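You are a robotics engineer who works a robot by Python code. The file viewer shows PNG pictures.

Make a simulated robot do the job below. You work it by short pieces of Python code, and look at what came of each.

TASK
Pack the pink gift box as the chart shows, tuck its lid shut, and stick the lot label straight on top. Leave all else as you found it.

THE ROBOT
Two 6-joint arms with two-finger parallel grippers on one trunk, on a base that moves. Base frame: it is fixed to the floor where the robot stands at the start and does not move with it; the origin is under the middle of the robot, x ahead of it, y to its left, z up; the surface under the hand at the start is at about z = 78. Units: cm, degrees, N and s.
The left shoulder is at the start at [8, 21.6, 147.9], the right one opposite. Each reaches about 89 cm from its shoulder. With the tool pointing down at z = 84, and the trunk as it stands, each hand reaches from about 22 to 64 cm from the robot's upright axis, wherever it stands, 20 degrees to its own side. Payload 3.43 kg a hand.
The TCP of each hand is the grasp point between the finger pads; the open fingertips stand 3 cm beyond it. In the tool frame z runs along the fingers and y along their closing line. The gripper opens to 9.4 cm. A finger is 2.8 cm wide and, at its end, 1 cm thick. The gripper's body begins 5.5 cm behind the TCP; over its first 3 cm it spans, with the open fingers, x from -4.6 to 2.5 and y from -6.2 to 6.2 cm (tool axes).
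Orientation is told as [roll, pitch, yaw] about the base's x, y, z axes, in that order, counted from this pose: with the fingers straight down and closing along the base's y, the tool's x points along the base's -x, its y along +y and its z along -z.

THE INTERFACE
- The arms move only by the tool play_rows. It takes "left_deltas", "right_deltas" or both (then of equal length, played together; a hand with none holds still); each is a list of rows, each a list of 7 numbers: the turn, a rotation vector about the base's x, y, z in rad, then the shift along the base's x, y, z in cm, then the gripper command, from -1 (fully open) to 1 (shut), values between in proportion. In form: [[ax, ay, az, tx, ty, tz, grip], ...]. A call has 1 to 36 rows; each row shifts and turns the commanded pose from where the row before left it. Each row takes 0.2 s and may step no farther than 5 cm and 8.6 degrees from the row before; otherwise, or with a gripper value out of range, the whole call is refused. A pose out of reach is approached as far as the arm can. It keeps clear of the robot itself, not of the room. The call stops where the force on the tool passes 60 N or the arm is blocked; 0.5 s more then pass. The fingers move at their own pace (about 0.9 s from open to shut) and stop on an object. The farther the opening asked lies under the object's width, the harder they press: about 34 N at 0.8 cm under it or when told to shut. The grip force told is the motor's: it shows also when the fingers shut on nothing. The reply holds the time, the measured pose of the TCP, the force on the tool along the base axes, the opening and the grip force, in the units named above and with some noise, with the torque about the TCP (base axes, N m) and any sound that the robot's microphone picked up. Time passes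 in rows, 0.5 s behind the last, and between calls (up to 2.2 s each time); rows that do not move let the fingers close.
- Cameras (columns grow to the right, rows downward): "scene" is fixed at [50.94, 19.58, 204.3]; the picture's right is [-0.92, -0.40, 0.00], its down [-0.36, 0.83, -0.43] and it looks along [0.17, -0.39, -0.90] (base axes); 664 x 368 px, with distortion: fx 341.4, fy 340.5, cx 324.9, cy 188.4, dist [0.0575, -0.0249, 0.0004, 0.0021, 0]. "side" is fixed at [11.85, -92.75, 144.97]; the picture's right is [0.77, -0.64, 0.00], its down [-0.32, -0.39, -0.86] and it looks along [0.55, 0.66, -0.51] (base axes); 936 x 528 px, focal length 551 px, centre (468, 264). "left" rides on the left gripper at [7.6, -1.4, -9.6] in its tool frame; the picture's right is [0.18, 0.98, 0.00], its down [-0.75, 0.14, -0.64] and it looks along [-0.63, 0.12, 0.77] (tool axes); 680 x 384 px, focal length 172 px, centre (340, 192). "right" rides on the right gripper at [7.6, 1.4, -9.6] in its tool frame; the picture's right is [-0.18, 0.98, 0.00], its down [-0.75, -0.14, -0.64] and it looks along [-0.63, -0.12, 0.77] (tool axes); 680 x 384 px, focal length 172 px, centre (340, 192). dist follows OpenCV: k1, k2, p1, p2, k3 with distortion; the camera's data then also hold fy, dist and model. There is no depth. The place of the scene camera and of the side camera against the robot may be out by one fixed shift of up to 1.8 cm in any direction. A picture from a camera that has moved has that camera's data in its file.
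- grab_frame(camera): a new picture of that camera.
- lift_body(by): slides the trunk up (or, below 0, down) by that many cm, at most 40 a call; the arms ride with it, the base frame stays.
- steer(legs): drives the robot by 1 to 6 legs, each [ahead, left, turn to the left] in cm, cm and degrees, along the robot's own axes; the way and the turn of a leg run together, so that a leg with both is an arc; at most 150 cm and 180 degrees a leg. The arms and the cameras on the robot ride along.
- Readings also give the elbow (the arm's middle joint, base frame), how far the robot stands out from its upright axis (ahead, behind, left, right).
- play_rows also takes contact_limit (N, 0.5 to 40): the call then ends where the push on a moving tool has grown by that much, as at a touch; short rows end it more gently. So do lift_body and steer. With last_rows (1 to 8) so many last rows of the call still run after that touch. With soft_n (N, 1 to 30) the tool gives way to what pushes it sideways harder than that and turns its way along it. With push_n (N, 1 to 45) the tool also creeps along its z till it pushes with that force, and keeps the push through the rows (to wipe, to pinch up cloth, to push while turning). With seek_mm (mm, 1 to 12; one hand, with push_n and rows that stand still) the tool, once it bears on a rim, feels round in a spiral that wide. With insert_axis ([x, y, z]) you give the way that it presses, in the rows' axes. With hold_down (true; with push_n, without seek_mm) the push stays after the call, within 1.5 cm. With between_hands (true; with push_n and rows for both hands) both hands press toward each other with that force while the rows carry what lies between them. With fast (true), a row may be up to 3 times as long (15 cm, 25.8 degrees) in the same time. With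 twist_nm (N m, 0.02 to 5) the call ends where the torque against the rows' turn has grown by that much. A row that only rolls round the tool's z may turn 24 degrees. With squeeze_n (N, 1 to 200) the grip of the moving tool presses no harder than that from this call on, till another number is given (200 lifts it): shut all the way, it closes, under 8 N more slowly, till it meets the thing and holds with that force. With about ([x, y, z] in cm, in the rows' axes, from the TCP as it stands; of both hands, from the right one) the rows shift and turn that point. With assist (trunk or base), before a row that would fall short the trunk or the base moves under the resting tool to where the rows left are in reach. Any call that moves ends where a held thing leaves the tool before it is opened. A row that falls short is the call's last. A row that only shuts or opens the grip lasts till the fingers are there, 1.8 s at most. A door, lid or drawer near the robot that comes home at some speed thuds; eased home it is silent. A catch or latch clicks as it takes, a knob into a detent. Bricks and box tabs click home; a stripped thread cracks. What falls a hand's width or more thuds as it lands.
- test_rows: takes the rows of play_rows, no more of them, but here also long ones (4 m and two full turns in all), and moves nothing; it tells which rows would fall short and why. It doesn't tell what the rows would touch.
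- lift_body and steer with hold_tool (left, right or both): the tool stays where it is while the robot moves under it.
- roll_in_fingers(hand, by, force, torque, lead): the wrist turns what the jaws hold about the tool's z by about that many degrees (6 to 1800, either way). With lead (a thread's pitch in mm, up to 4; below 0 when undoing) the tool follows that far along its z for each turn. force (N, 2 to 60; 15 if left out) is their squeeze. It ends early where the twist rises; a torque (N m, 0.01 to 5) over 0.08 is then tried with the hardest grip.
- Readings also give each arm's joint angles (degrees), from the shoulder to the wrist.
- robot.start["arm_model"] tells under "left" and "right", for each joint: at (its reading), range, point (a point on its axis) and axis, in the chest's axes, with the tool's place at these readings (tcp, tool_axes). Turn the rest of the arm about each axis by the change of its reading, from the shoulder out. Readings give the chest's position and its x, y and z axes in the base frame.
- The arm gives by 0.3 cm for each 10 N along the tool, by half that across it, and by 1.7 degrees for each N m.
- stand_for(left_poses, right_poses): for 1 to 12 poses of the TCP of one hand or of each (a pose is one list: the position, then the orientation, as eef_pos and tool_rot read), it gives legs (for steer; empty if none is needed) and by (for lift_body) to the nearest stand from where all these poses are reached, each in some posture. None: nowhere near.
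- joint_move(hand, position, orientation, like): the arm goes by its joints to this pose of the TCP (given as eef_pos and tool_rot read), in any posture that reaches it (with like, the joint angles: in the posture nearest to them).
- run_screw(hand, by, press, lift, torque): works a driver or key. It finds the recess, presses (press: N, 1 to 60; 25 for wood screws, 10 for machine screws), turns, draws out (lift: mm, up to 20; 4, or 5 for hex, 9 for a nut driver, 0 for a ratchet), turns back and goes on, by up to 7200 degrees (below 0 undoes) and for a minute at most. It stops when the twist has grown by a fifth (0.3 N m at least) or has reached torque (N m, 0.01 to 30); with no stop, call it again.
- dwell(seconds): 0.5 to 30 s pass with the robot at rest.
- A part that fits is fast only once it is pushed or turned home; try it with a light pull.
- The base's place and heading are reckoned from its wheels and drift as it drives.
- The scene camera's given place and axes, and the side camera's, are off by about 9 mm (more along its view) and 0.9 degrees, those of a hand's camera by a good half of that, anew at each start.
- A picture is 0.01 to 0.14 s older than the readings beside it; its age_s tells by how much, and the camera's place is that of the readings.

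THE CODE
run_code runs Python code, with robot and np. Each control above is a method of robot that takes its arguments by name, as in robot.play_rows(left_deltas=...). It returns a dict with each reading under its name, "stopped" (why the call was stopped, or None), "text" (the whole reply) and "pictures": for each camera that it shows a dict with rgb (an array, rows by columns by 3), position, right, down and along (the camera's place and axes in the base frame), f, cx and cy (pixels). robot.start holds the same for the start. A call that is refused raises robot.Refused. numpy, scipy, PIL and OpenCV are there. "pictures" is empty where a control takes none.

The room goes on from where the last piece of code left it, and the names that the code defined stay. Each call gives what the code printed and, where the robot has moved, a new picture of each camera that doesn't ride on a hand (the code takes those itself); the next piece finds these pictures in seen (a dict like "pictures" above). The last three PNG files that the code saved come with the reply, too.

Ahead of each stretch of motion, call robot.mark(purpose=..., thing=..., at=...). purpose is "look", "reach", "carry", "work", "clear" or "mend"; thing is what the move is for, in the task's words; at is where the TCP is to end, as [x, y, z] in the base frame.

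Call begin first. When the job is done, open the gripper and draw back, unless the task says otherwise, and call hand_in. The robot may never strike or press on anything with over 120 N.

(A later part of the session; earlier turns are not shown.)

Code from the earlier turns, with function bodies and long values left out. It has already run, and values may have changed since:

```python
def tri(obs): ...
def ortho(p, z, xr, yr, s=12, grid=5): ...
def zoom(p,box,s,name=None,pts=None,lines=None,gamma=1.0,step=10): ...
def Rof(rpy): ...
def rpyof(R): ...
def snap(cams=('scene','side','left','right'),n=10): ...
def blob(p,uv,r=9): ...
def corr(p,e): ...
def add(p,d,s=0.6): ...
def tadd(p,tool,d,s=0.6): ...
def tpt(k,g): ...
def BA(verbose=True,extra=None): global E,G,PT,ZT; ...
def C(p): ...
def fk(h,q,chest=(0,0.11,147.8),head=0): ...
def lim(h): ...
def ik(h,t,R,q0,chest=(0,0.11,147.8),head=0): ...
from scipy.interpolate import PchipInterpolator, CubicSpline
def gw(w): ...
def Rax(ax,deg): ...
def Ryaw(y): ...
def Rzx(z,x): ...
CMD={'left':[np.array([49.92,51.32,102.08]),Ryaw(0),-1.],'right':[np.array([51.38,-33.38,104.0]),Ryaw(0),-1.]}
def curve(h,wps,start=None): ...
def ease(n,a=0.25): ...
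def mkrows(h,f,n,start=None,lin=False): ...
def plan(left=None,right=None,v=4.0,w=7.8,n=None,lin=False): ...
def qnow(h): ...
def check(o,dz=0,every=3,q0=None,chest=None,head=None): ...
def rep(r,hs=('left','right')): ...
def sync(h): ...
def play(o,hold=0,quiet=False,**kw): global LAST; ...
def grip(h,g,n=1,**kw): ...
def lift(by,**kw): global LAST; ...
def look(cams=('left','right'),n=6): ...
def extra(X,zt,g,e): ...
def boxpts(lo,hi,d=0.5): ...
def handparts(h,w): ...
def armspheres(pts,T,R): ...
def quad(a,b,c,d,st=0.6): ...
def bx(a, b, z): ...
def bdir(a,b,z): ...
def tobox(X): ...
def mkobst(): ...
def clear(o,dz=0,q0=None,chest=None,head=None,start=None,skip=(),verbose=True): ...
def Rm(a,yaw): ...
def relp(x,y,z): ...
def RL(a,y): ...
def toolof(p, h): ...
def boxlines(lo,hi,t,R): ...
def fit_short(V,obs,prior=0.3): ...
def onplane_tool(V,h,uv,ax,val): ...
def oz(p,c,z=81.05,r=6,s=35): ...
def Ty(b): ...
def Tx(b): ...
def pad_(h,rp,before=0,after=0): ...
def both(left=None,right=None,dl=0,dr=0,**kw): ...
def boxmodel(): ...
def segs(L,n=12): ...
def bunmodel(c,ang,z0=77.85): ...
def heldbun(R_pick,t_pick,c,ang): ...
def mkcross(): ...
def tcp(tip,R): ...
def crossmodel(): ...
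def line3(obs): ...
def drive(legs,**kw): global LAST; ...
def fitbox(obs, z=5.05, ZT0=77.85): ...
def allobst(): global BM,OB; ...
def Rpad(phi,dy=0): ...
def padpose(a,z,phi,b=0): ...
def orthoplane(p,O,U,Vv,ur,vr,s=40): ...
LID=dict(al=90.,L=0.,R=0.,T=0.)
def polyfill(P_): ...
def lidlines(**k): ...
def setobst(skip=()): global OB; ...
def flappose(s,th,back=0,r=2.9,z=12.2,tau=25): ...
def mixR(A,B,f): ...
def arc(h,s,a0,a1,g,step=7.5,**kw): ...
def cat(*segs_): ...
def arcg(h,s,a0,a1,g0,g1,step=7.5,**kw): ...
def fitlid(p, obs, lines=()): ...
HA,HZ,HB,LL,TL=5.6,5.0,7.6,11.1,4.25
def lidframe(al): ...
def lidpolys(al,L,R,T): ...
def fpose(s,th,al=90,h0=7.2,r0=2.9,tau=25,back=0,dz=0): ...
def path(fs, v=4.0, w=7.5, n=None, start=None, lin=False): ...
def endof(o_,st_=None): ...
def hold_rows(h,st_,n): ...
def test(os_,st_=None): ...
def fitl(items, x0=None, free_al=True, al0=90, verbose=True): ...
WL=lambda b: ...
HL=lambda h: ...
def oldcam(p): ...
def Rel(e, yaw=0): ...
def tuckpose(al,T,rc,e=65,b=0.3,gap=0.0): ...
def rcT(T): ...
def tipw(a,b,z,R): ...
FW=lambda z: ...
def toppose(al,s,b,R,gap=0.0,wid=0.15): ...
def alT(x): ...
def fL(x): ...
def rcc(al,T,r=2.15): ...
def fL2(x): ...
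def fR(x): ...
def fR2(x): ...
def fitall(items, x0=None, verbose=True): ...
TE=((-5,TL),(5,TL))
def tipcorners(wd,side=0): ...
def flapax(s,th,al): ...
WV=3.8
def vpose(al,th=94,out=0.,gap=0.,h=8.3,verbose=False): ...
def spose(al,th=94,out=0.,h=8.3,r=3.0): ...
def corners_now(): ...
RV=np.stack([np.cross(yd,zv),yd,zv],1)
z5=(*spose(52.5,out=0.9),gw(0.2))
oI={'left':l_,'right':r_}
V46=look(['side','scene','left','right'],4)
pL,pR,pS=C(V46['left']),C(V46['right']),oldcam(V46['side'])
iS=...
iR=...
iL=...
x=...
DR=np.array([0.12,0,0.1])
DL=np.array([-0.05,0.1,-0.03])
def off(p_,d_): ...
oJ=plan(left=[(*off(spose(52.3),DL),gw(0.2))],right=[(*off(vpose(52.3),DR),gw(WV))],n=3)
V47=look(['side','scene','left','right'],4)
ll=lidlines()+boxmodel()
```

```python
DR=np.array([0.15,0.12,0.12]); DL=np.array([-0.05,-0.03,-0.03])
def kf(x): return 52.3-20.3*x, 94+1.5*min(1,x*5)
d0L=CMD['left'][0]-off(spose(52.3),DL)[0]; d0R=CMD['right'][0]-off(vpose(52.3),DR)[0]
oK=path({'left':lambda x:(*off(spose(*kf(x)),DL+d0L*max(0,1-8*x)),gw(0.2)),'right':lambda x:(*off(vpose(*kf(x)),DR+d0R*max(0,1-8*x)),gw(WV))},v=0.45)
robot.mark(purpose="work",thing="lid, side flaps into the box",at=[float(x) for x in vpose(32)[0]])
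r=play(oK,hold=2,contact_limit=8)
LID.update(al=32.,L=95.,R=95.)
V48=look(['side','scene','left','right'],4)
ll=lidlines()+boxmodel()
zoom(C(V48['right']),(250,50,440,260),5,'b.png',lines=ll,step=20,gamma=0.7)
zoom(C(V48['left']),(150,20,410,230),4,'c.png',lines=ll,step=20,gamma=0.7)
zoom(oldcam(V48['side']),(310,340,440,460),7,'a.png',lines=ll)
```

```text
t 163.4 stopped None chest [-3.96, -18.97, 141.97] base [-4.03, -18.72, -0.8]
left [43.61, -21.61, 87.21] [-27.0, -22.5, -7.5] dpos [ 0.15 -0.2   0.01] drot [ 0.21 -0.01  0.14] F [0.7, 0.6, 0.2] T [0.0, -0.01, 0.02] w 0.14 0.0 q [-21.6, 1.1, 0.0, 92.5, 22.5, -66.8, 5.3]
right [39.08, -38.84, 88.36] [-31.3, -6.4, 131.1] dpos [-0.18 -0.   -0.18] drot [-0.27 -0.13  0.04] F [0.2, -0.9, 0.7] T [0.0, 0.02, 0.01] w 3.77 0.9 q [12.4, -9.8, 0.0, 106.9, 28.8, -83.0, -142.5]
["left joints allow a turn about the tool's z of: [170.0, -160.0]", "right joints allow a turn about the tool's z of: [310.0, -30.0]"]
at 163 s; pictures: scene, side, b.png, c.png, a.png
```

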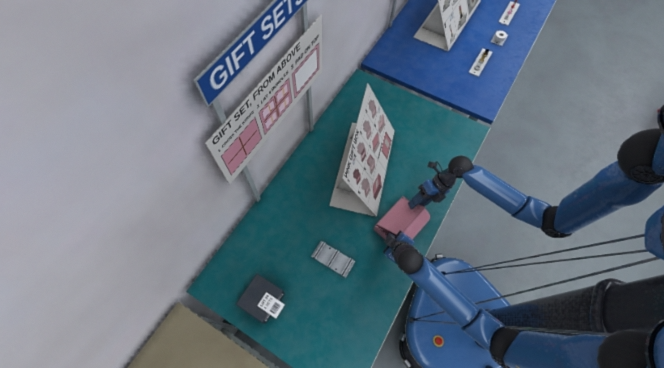

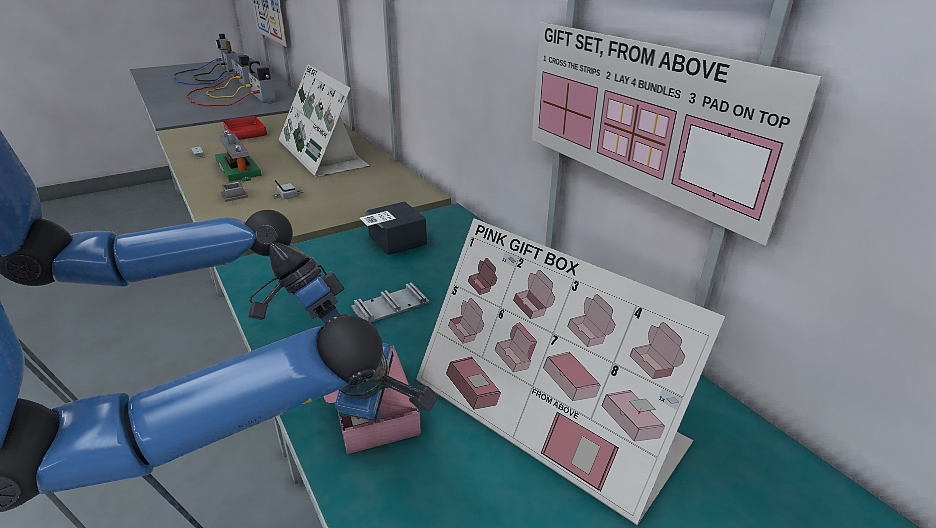

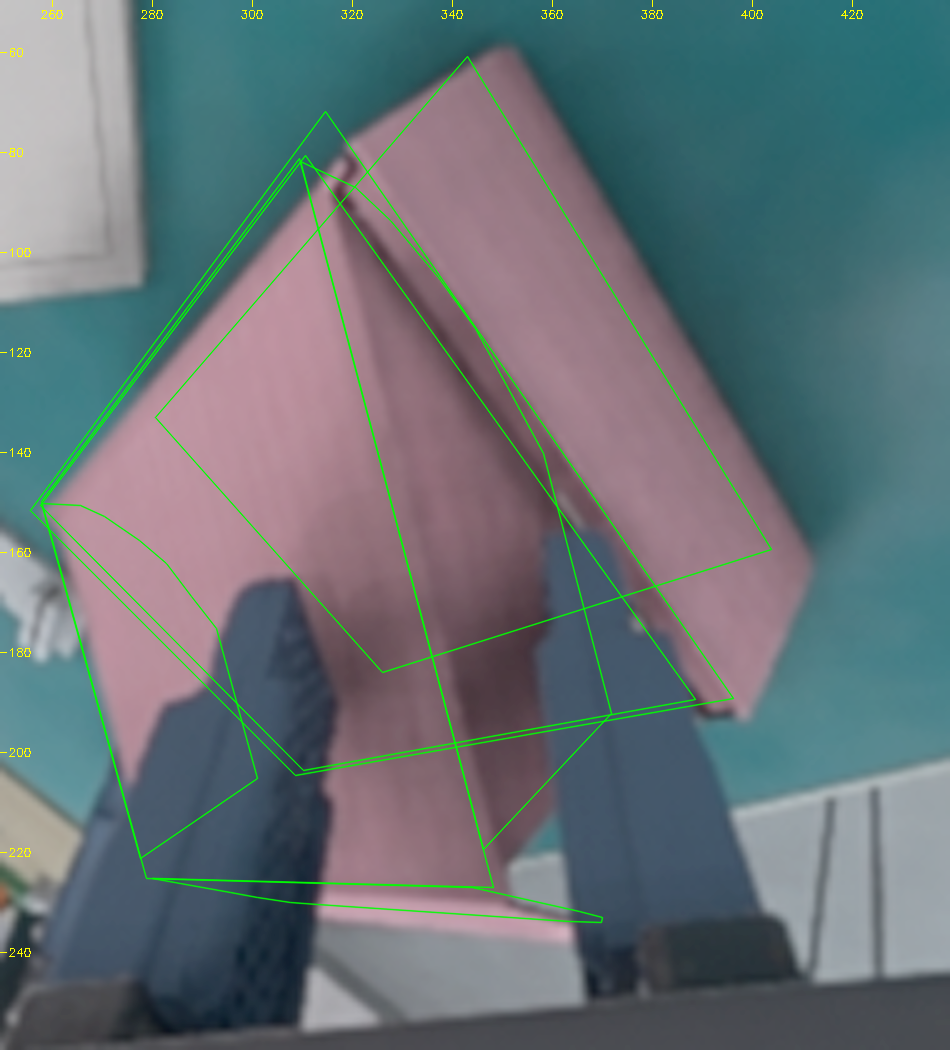

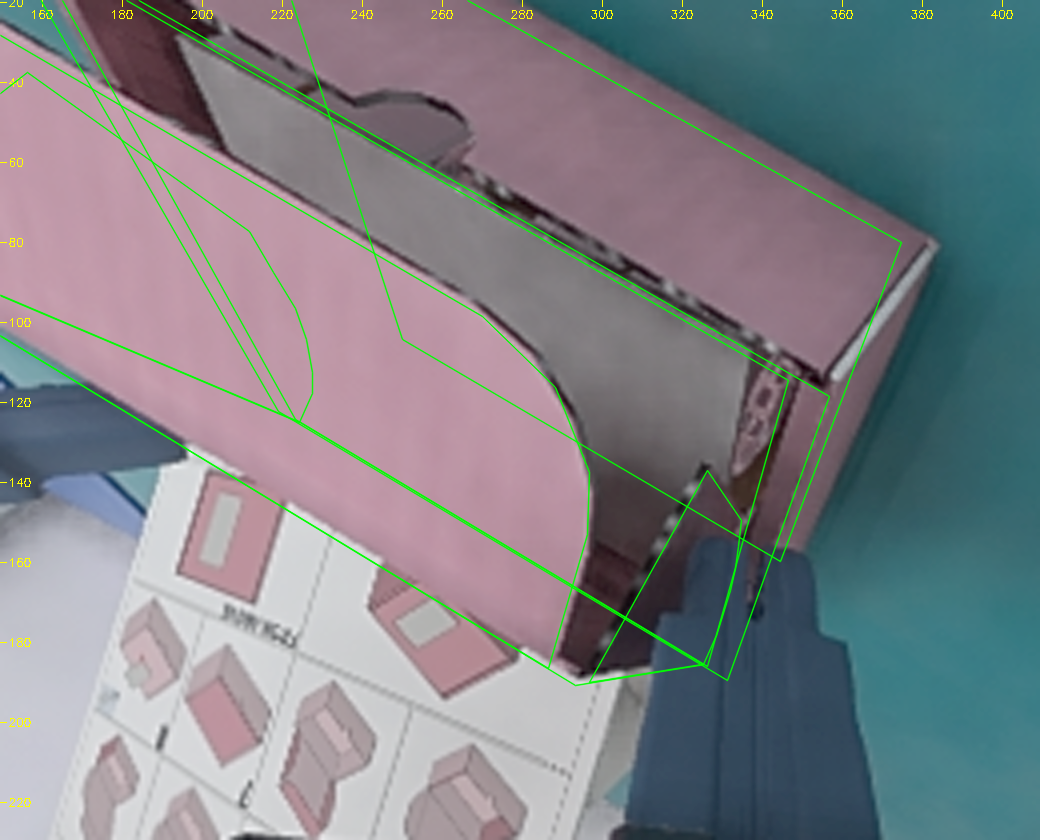

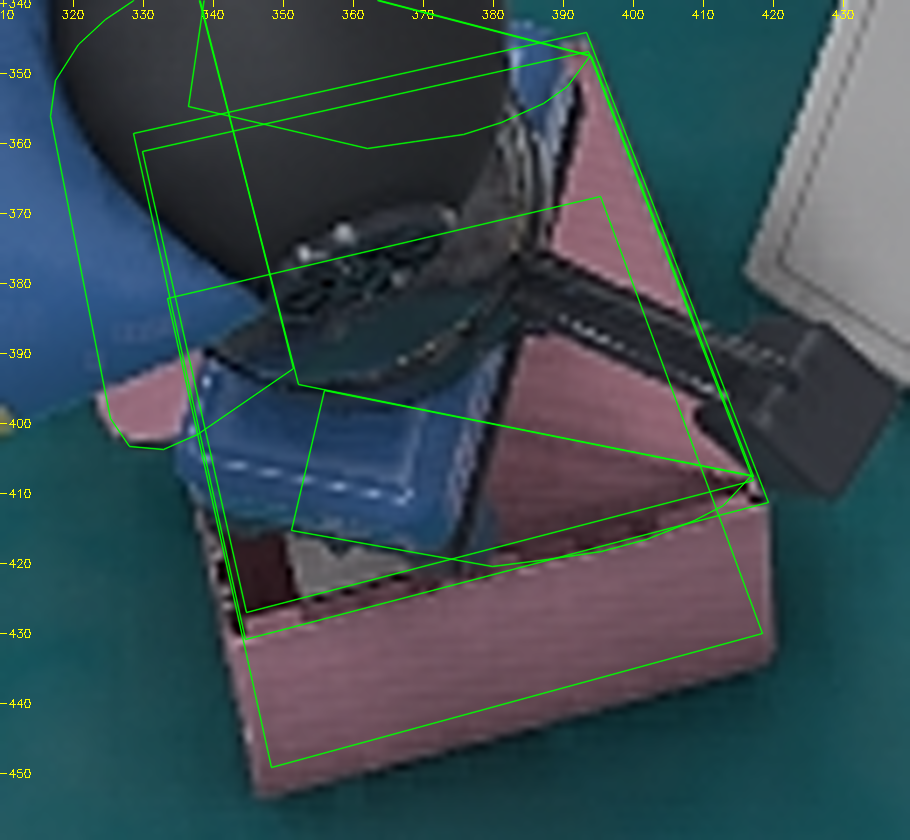

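```python
pL,pR,pS=C(V48['left']),C(V48['right']),oldcam(V48['side'])
iS=[(pS,'b',(-5.68,-8.5,0),(346,453.7)),(pS,'b',(5.68,-8.5,0),(420.3,434)),(pS,'b',(-5.68,-8.5,5.05),(342.5,431)),(pS,'b',(5.68,-8.5,5.05),(419.3,411.8))]
iR=[(pR,'b',(5.68,-8.5,0),(352,57.5)),(pR,'b',(-5.68,-8.5,0),(413,162)),(pR,'b',(-5.68,-8.5,5.05),(398.5,194)),(pR,'b',(5.68,-8.5,5.05),(319,77.5)),(pR,'b',(5.68,8.5,5.05),(257.5,151)),(pR,'l',(-7.6,LL),(351.5,229))]
iL=[(pL,'b',(-5.68,8.5,5.05),(358.5,115.5)),(pL,'b',(-5.68,8.5,0),(384,80)),(pL,'l',(7.6,LL),(294,189.5)),(pL,'L',(4,9.25),(326,136)),(pL,'T',TE,(160,30.5)),(pL,'T',TE,(260,91)),(pL,'b',((-5.68,-8,5.05),(-5.68,8,5.05)),(205,26)),(pL,'l',((-7,LL),(7,LL)),(200,132.5))]
for it in(iL,iS,iR,iL+iS+iR): x=fitall(it,[43,-31.6,-20,33,95,95,60])
BOXC=np.array([x[0],x[1],77.85]); BOXY=x[2]; LID.update(al=x[3],L=x[4],R=x[5],T=x[6]); corners_now()
```

```text
[ 42.68 -31.64 -21.17  32.11  95.14  95.    58.09] [-0.9  1.3  1.8 -0.2 -1.2  0.   0.4 -0.8 -0.2  0.2 -0.2 -0. ]
[ 42.99 -31.62 -20.91  33.    95.    95.    60.  ] [ 1.   0.1 -0.8  0.7  0.8 -0.4 -1.1 -0. ]
[ 42.73 -31.54 -21.05  31.35  95.    95.    60.  ] [ 0.6 -0.6 -0.8 -1.2 -1.  -0.9  0.5  0.3 -0.8  1.5  0.6  1.2]
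[ 42.73 -31.59 -20.8   32.03  95.7   95.    57.91] [-0.4  1.3  2.3 -0.3 -0.5  0.1  0.5 -1.1 -0.5  0.5 -0.9  0.1 -0.4  0.9 -2.1  1.3 -0.7  0.3 -2.5  0.6  0.4 -1.5 -0.4 -1.8 -0.6 -1.5  0.1 -0.8 -0.7
  1.6 -0.4  1.3]
left h,n,b
[[6.2, 0.93, 8.69], [6.38, 0.58, 7.83], [6.14, 1.06, 9.0], [5.95, 1.42, 9.86], [7.77, 3.18, 8.1], [7.95, 2.82, 7.24], [7.7, 3.3, 8.41], [7.52, 3.66, 9.27]]
right h,n,b
[[7.53, -0.18, -4.47], [7.42, -0.82, -3.78], [7.97, 2.51, -7.35], [8.07, 3.16, -8.04], [5.28, -1.22, -5.78], [5.18, -1.86, -5.09], [5.72, 1.48, -8.66], [5.83, 2.12, -9.35]]
at 163 s; pictures: none, as the robot has not moved
```

```python
BOXC=np.array([42.8,-31.6,77.85]); BOXY=-21.0; LID.update(al=32.,L=86.,R=86.,T=58.); setobst()
W2=6.5
tr_,Rr_,_=CMD['right']
def fR0(x): return tr_+RV[:,1]*(W2-WV)/2*x,RV,gw(WV+(W2-WV)*x)
r_=mkrows('right',fR0,5,lin=True)
tl,Rl,_=CMD['left']; RP65=Rel(65); BT=-0.8
Ra=mixR(Rl,RP65,0.1); z1=(tipw(-3.0,10.3,8.2,Rl),mixR(Rl,RP65,0.03),gw(0.2))
Ra=mixR(Rl,RP65,0.35); z2=(tipw(-5.0,9.2,12.6,Ra),Ra,gw(0.2))
Rb=mixR(Rl,RP65,0.85); z3=(tipw(-7.6,3.0,12.4,Rb),Rb,gw(0.2))
def tp(al,T,r,gap=0.): return tuckpose(al,T,rcc(al,T,r),b=BT,gap=gap)
z4=(*tp(32,58,3.0,gap=0.5),gw(0.2))
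l_=plan(left=[z1,z2,z3,z4],v=2.4,w=6.5)['left']; N=len(l_[0])
r_=(np.vstack([r_[0]]+[[0]*6+[gw(W2)]]*(N-5)),r_[1]+[r_[1][-1]]*(N-5))
oL={'left':l_,'right':r_}; qL=clear(oL); sL=endof(oL)
clear({h:(oL[h][0][2:-2],oL[h][1][2:-2]) for h in oL})
print([tobox(t_+3*R_[:,2]).round(1).tolist() for t_,R_,_ in oL['left'][1]])
ctop=np.array([-1.4,-(W2/2+0.1),3.0])
H,u,n,w=lidframe(32); c0=sL['right'][0]-DR+RV@ctop-H; print('top corner h,n,b',c0@u,c0@n,c0@w)
hT,bT=c0@u,c0@w
def topR(al,gap=0.):
    H,u,n,w=lidframe(al); c=tipcorners(W2,-1)@RV.T; t=H+hT*u+bT*w-RV@ctop; t=t-n*(((t+c-H)@n).max()+0.1+gap)
    return t+DR,RV
KX=[0,0.3,0.55,0.8,1.0]
fal=PchipInterpolator(KX,[32,32,29.5,24,19]); fT=PchipInterpolator(KX,[58,88,105,113,110.5]); fr=PchipInterpolator(KX,[3.0,3.0,2.85,2.6,2.4])
def fM(x0_,x1_): return {'left':lambda x:(lambda y:(*off(tp(float(fal(y)),float(fT(y)),float(fr(y)),gap=0.5*max(0,1-y*12)),DL),gw(0.2)))(x0_+(x1_-x0_)*x),
                         'right':lambda x:(*topR(float(fal(x0_+(x1_-x0_)*x))),gw(W2))}
oM=path(fM(0,1),start=sL,v=0.6); clear(oM,q0=qL,start=sL,skip=('lidL','lidR','lidpanel','lidT'))
print(topR(32)[0]-sL['right'][0])
for y in np.linspace(0,1,11):
    P_=lidpolys(float(fal(y)),85,85,float(fT(y)))['T']; print(round(y,1),'tuck tip',tobox((P_[4]+P_[5])/2).round(2))
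for al in(19,10,0): print(al,np.array([tobox(c) for c in tipcorners(W2)@RV.T+topR(al)[0]-DR]).round(1).tolist())
test([oL,oM])
```

```text
14 rows {'left/-dq': (-5.7, 7), 'left/fing/walls': (1.5, 0), 'left/fing/lidpanel': (1.2, 0), 'left/fing/lidL': (0.6, 0), 'left/fing/lidT': (0.6, 13), 'right/-dq': (-0.4, 4), 'right/fing/walls': (1.2, 13), 'right/fing/lidpanel': (1.1, 13), 'right/fing/lidR': (0.6, 1), 'right/fing/lidT': (2.4, 0)} {'left': [-52.0, 0.0, 102.0, -13.0, -81.0, 32.0], 'right': [14.0, -11.0, 106.0, 29.0, -83.0, -144.0]}
10 rows {'left/-dq': (-5.7, 5), 'left/fing/walls': (3.0, 0), 'left/fing/lidpanel': (1.6, 1), 'left/fing/lidL': (1.5, 1), 'left/fing/lidT': (1.6, 9), 'right/-dq': (-1.0, 0), 'right/fing/walls': (1.2, 9), 'right/fing/lidpanel': (1.1, 9), 'right/fing/lidR': (0.6, 0), 'right/fing/lidT': (3.0, 9)} {'left': [-50.0, -1.0, 105.0, -12.0, -82.0, 30.0], 'right': [14.0, -11.0, 106.0, 29.0, -83.0, -144.0]}
[[-2.0, 9.1, 7.1], [-2.4, 9.8, 7.4], [-3.0, 10.3, 8.1], [-3.5, 10.1, 9.7], [-4.2, 9.7, 11.7], [-5.0, 9.2, 12.6], [-5.8, 8.0, 12.6], [-6.6, 6.2, 12.5], [-7.3, 4.3, 12.4], [-7.7, 2.6, 12.4], [-7.9, 1.2, 11.6], [-8.0, 0.2, 10.7], [-8.1, -0.5, 9.9], [-8.0, -0.8, 9.5]]
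top corner h,n,b 7.5550347450239235 -0.26519564530604156 -4.569319557299407
14 rows {'left/-dq': (-1.2, 1), 'left/fing/walls': (0.8, 13), 'left/fing/table': (4.9, 13), 'right/-dq': (-0.4, 10), 'right/fing/walls': (0.7, 10), 'right/fing/table': (3.4, 13), 'Lfing/Rfing': (4.5, 11), 'Lbody/Rbody': (3.1, 9)} {'left': [-51.0, 2.0, 92.0, -13.0, -73.0, 32.0], 'right': [14.0, -12.0, 105.0, 30.0, -80.0, -146.0]}
[-0.08  0.03 -0.14]
0.0 tuck tip [-7.63  0.    9.02]
0.1 tuck tip [-7.2   0.    8.31]
0.2 tuck tip [-6.7   0.    7.76]
0.3 tuck tip [-6.19  0.    7.36]
0.4 tuck tip [-5.71  0.    6.96]
0.5 tuck tip [-5.29  0.    6.54]
0.6 tuck tip [-4.98  0.    6.16]
0.7 tuck tip [-4.72  0.    5.71]
0.8 tuck tip [-4.61  0.    5.27]
0.9 tuck tip [-4.65  0.    4.83]
1.0 tuck tip [-4.78  0.    4.37]
19 [[-1.5, -4.6, 7.6], [-1.1, -3.9, 8.0], [-4.5, -9.4, 4.1], [-5.0, -10.1, 3.6], [0.9, -5.9, 7.2], [1.4, -5.2, 7.7], [-2.1, -10.7, 3.8], [-2.5, -11.4, 3.3]]
10 [[-1.8, -4.6, 6.4], [-1.4, -3.9, 6.9], [-4.9, -9.4, 2.9], [-5.3, -10.1, 2.5], [0.6, -5.9, 6.1], [1.1, -5.2, 6.6], [-2.4, -10.7, 2.6], [-2.8, -11.4, 2.1]]
0 [[-2.0, -4.6, 5.4], [-1.5, -3.9, 5.9], [-5.0, -9.4, 2.0], [-5.4, -10.1, 1.5], [0.5, -5.9, 5.1], [0.9, -5.2, 5.6], [-2.5, -10.7, 1.6], [-3.0, -11.4, 1.1]]
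merge 1 every row is in reach
at 163 s; pictures: scene, side
```

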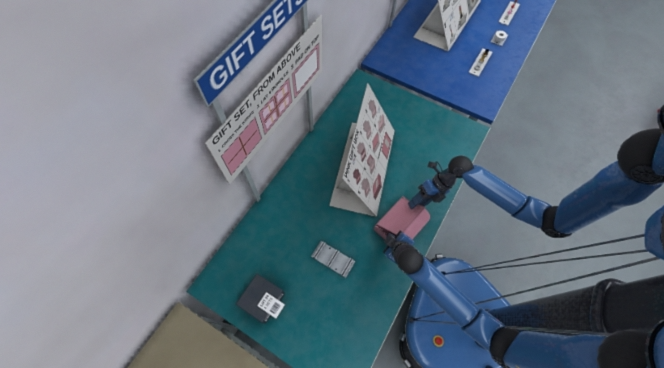

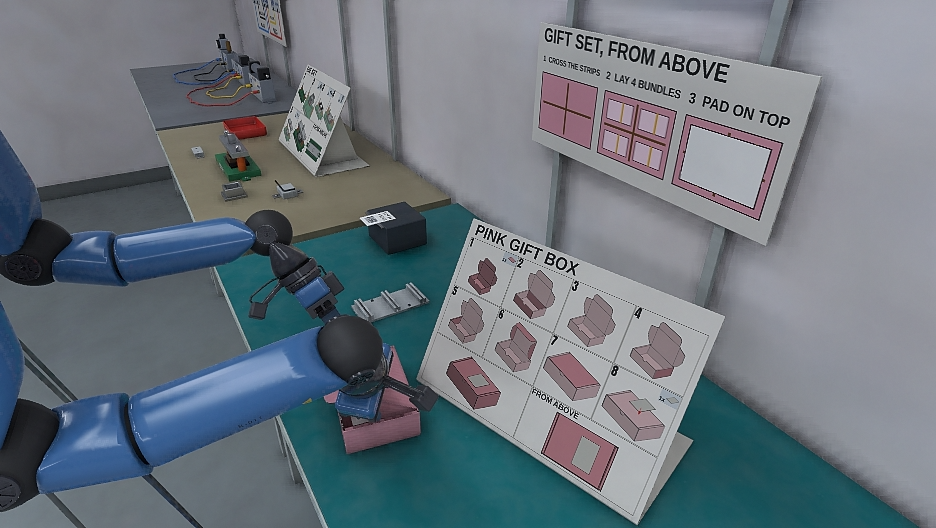

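```python
robot.mark(purpose="reach",thing="tuck flap of the lid",at=[float(x) for x in z4[0]])
r=play(oL)
V49=look(['side','scene','left','right'],4)
ll=lidlines()+boxmodel()
zoom(C(V49['right']),(220,30,440,260),4,'b.png',lines=ll,step=20,gamma=0.7)
zoom(C(V49['left']),(200,90,480,260),4,'c.png',lines=ll,step=20,gamma=0.7)
zoom(oldcam(V49['side']),(310,340,440,460),7,'a.png',lines=ll)
```

```text
t 166.7 stopped None chest [-3.96, -18.98, 141.98] base [-4.03, -18.72, -0.8]
left [34.05, -29.11, 90.01] [0.0, -24.8, -20.9] dpos [ 0.23 -0.1  -0.07] drot [0.07 0.19 0.1 ] F [-0.6, -0.5, -0.5] T [0.01, 0.02, -0.01] w 0.15 0.0 q [-52.2, 0.5, 0.0, 101.3, -13.2, -80.7, 31.8]
right [38.18, -39.58, 87.74] [-31.6, -6.5, 130.9] dpos [-0.15 -0.05 -0.11] drot [-0.   -0.29 -0.2 ] F [-0.6, -0.3, 1.3] T [0.05, -0.05, -0.04] w 6.5 0.5 q [14.2, -11.1, 0.0, 106.5, 29.5, -82.3, -144.8]
["left joints allow a turn about the tool's z of: [200.0, -140.0]", "right joints allow a turn about the tool's z of: [310.0, -20.0]"]
at 167 s; pictures: scene, side, b.png, c.png, a.png
```

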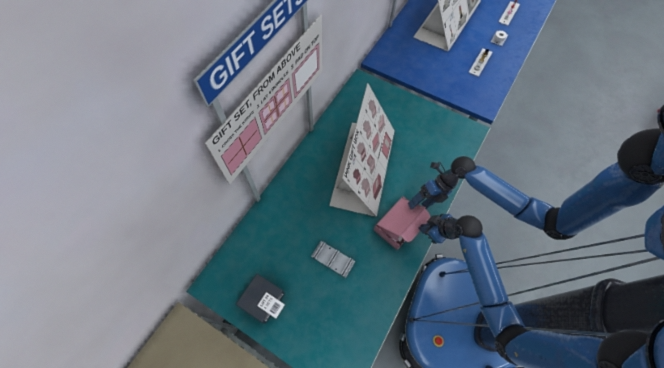

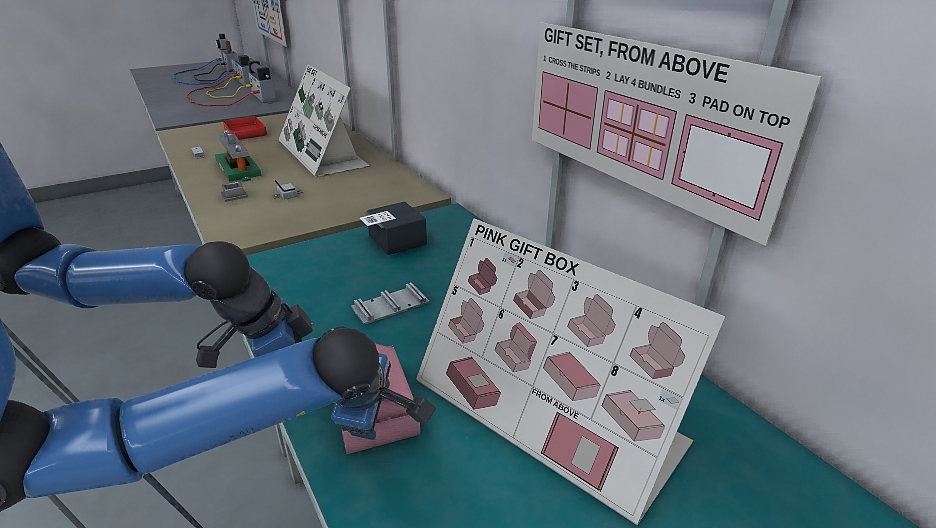

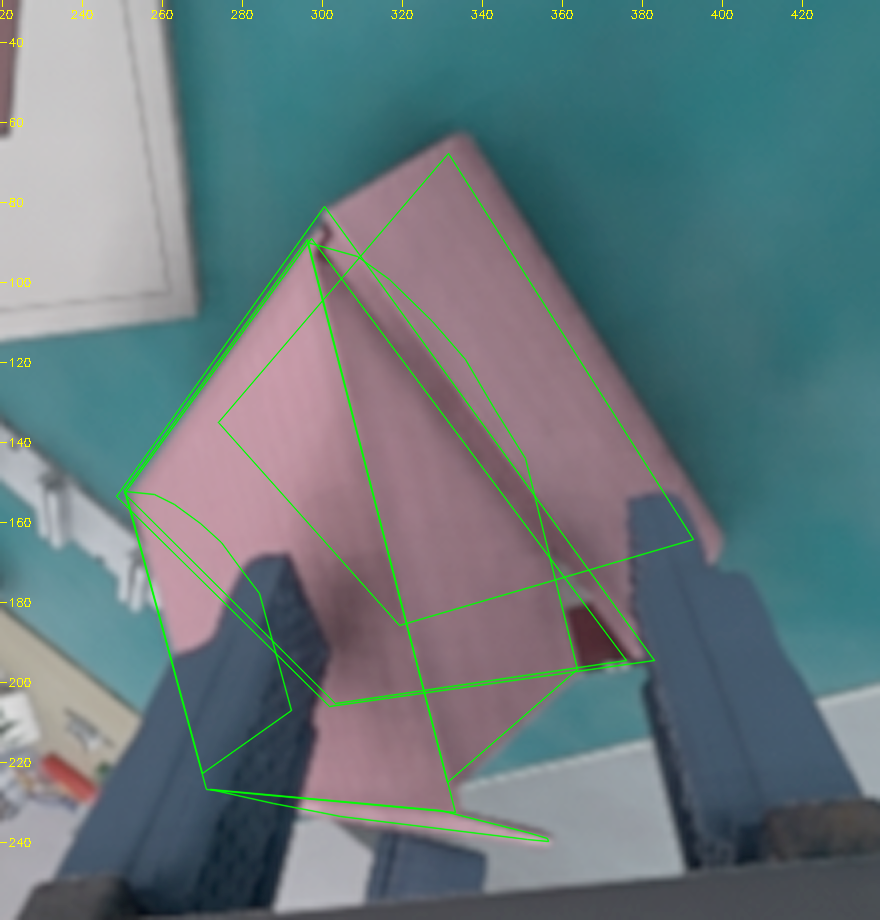

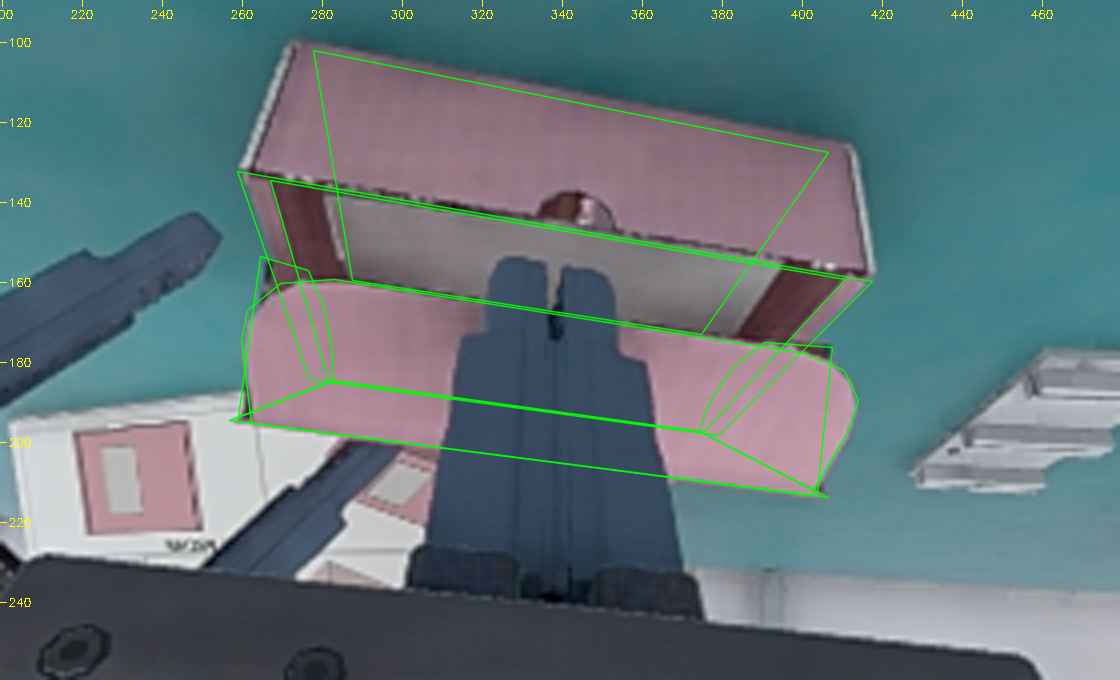

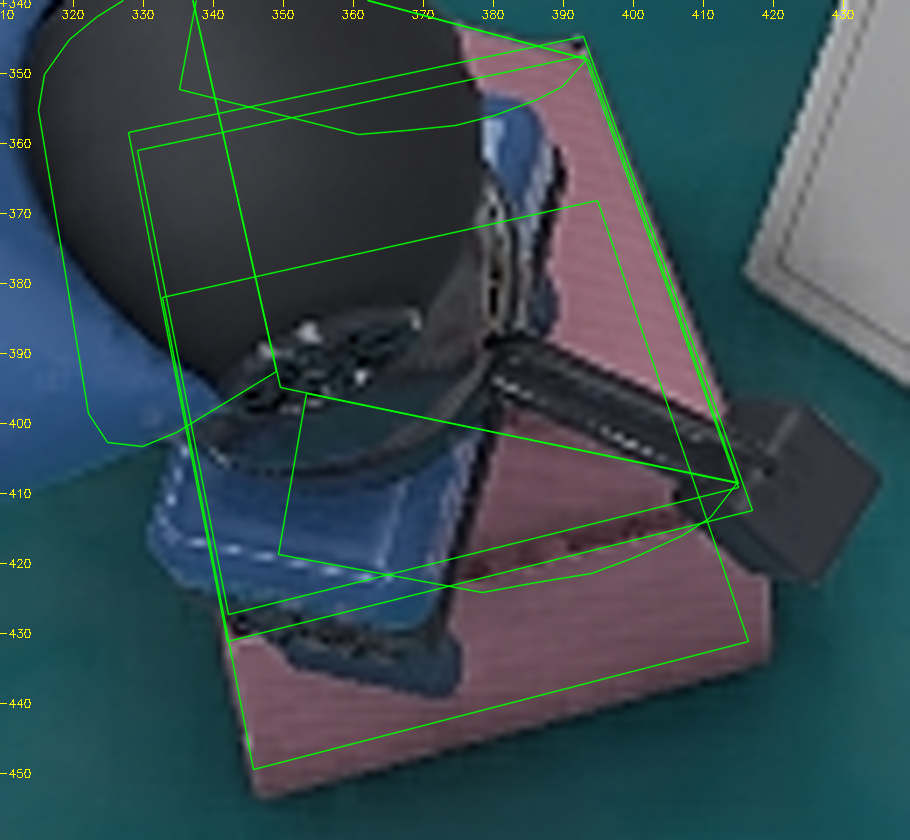

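```python
DL=np.array([-0.1,0.05,0.0])
Y1=0.72
oM1=path(fM(0,Y1),v=0.55)
robot.mark(purpose="work",thing="lid, tuck flap into the box",at=[float(x) for x in tp(19,110.5,2.4)[0]])
r=play(oM1,hold=2,contact_limit=9)
LID.update(al=float(fal(Y1)),T=float(fT(Y1))); print(LID)
V50=look(['side','scene','left','right'],4)
ll=lidlines()+boxmodel()
zoom(C(V50['right']),(220,30,440,260),4,'b.png',lines=ll,step=20,gamma=0.7)
zoom(C(V50['left']),(220,90,460,250),5,'c.png',lines=ll,step=20,gamma=0.7)
zoom(C(V50['left']),(220,90,460,250),5,'a.png',step=20,gamma=0.7)
```

```text
t 169.8 stopped None chest [-4.0, -19.09, 142.13] base [-4.03, -18.72, -0.8]
left [35.62, -29.81, 87.12] [0.2, -24.7, -20.8] dpos [-0.06 -0.1  -0.05] drot [0.28 0.22 0.28] F [-2.0, 0.9, -0.8] T [-0.01, 0.02, -0.03] w 0.15 0.0 q [-50.5, 2.7, 0.0, 93.6, -12.8, -75.1, 31.5]
right [37.6, -39.39, 87.02] [-31.7, -6.6, 130.9] dpos [-0.28 -0.03  0.01] drot [ 0.14 -0.3  -0.21] F [1.5, -0.1, 0.5] T [0.09, -0.06, -0.02] w 6.5 0.7 q [14.3, -11.9, 0.0, 105.7, 29.7, -81.0, -145.6]
["left joints allow a turn about the tool's z of: [200.0, -140.0]", "right joints allow a turn about the tool's z of: [310.0, -20.0]"]
{'al': 25.95761380094787, 'L': 86.0, 'R': 86.0, 'T': 111.82428415999999}
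at 170 s; pictures: scene, side, b.png, c.png, a.png
```

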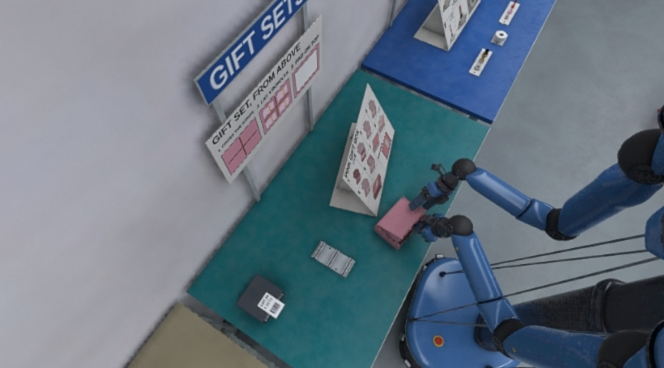

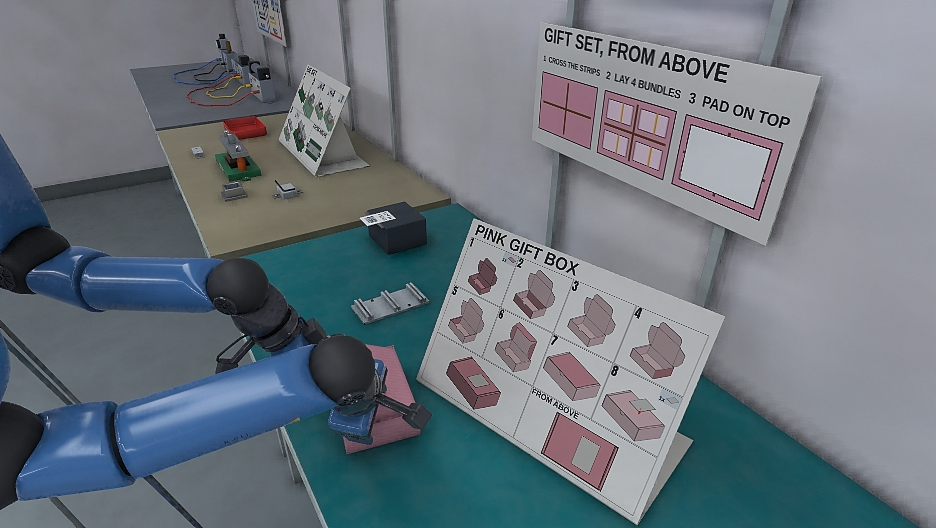

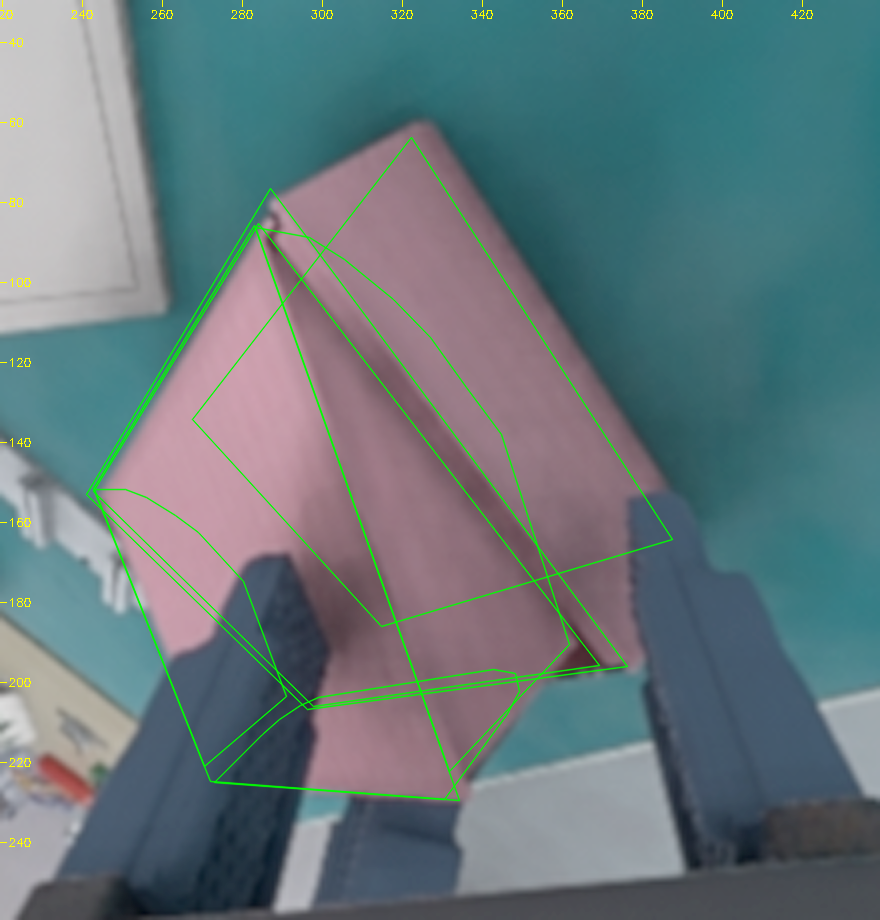

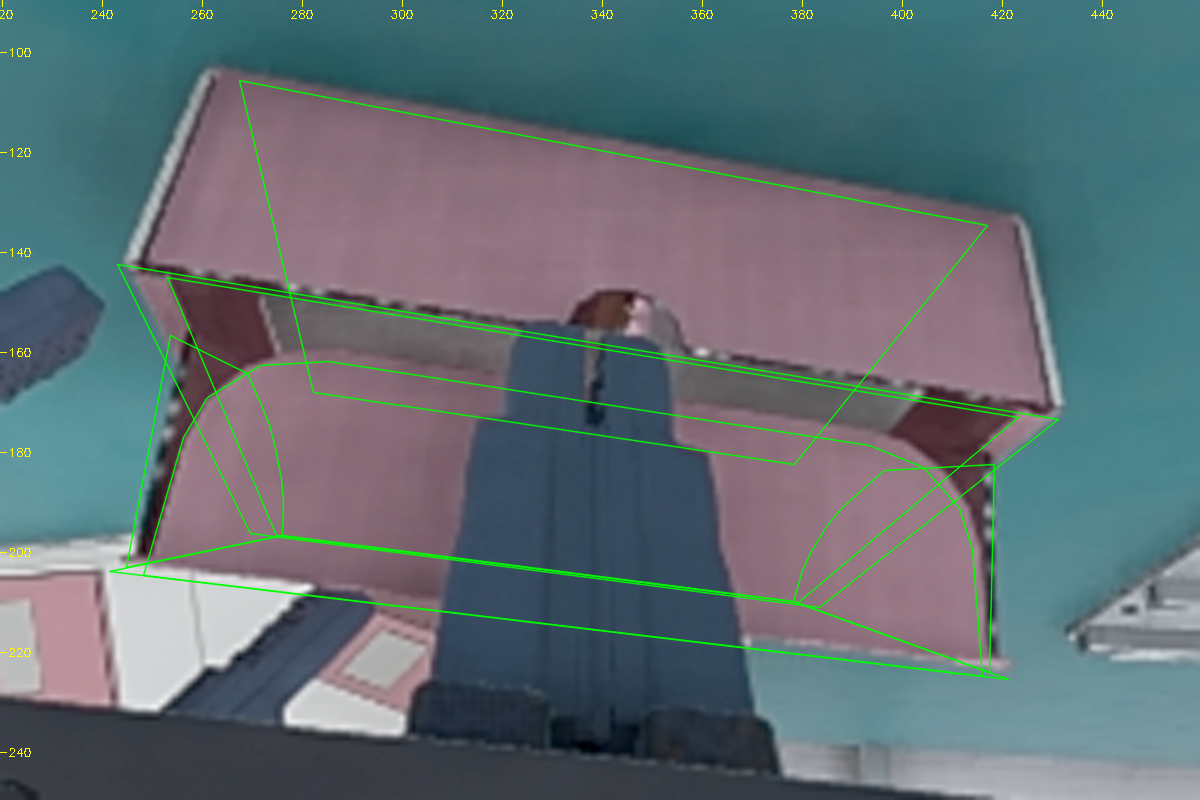

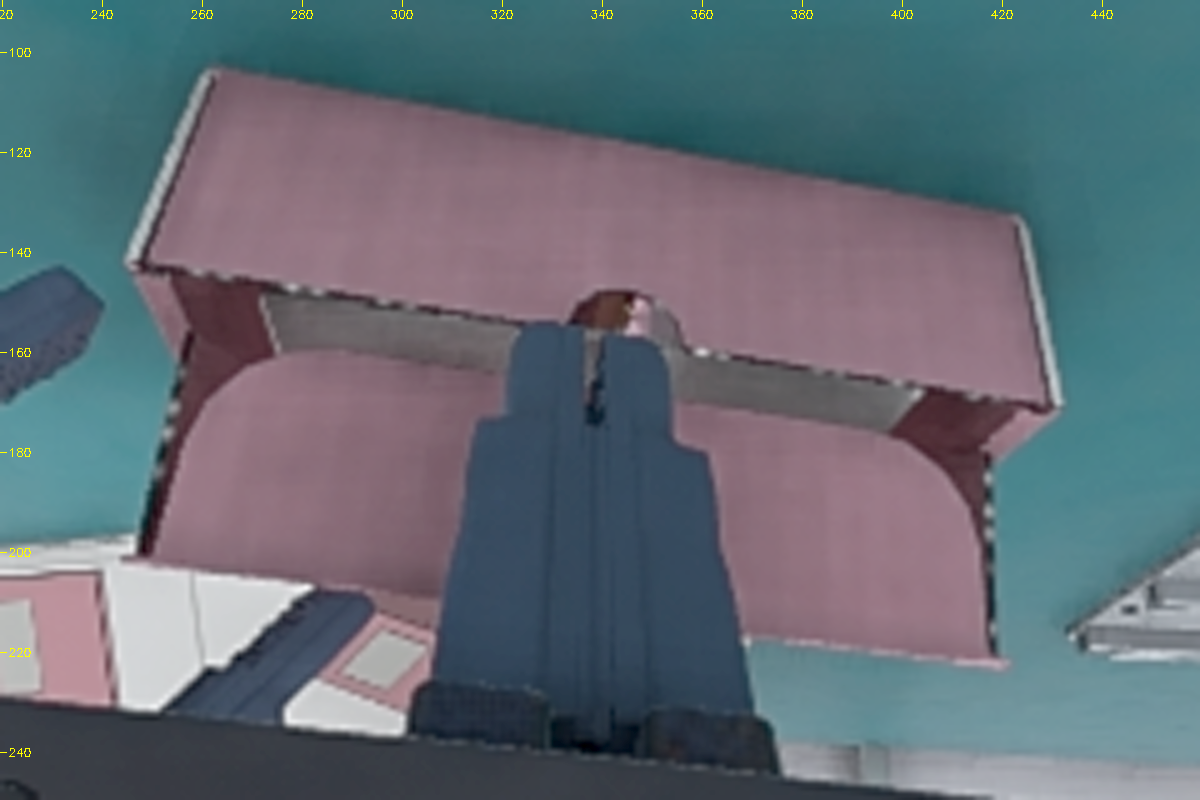

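```python
oM2=path(fM(Y1,1.0),n=4)
r=play(oM2,hold=2,contact_limit=8)
LID.update(al=19.,T=110.5)
V51=look(['side','scene','left','right'],4)
ll=lidlines()+boxmodel()
zoom(C(V51['right']),(220,30,440,260),4,'b.png',lines=ll,step=20,gamma=0.7)
zoom(C(V51['left']),(210,90,460,250),5,'c.png',lines=ll,step=20,gamma=0.7)
zoom(C(V51['left']),(210,90,460,250),5,'a.png',step=20,gamma=0.7)
```

```text
t 171.2 stopped None chest [-4.01, -19.09, 142.13] base [-4.03, -18.72, -0.8]
left [35.46, -29.62, 86.15] [0.2, -24.7, -20.8] dpos [ 0.02  0.   -0.04] drot [0.28 0.22 0.28] F [-1.8, 0.7, -0.3] T [0.07, 0.03, 0.03] w 0.15 0.1 q [-50.8, 2.4, 0.0, 92.2, -13.0, -73.5, 32.1]
right [37.4, -39.22, 86.08] [-31.7, -6.6, 130.9] dpos [-0.14  0.01 -0.09] drot [ 0.14 -0.3  -0.21] F [0.7, -0.2, 1.9] T [0.06, -0.04, -0.01] w 6.51 0.0 q [14.2, -12.2, 0.0, 104.5, 29.8, -79.6, -146.3]
["left joints allow a turn about the tool's z of: [200.0, -140.0]", "right joints allow a turn about the tool's z of: [310.0, -20.0]"]
at 171 s; pictures: scene, side, b.png, c.png, a.png
```

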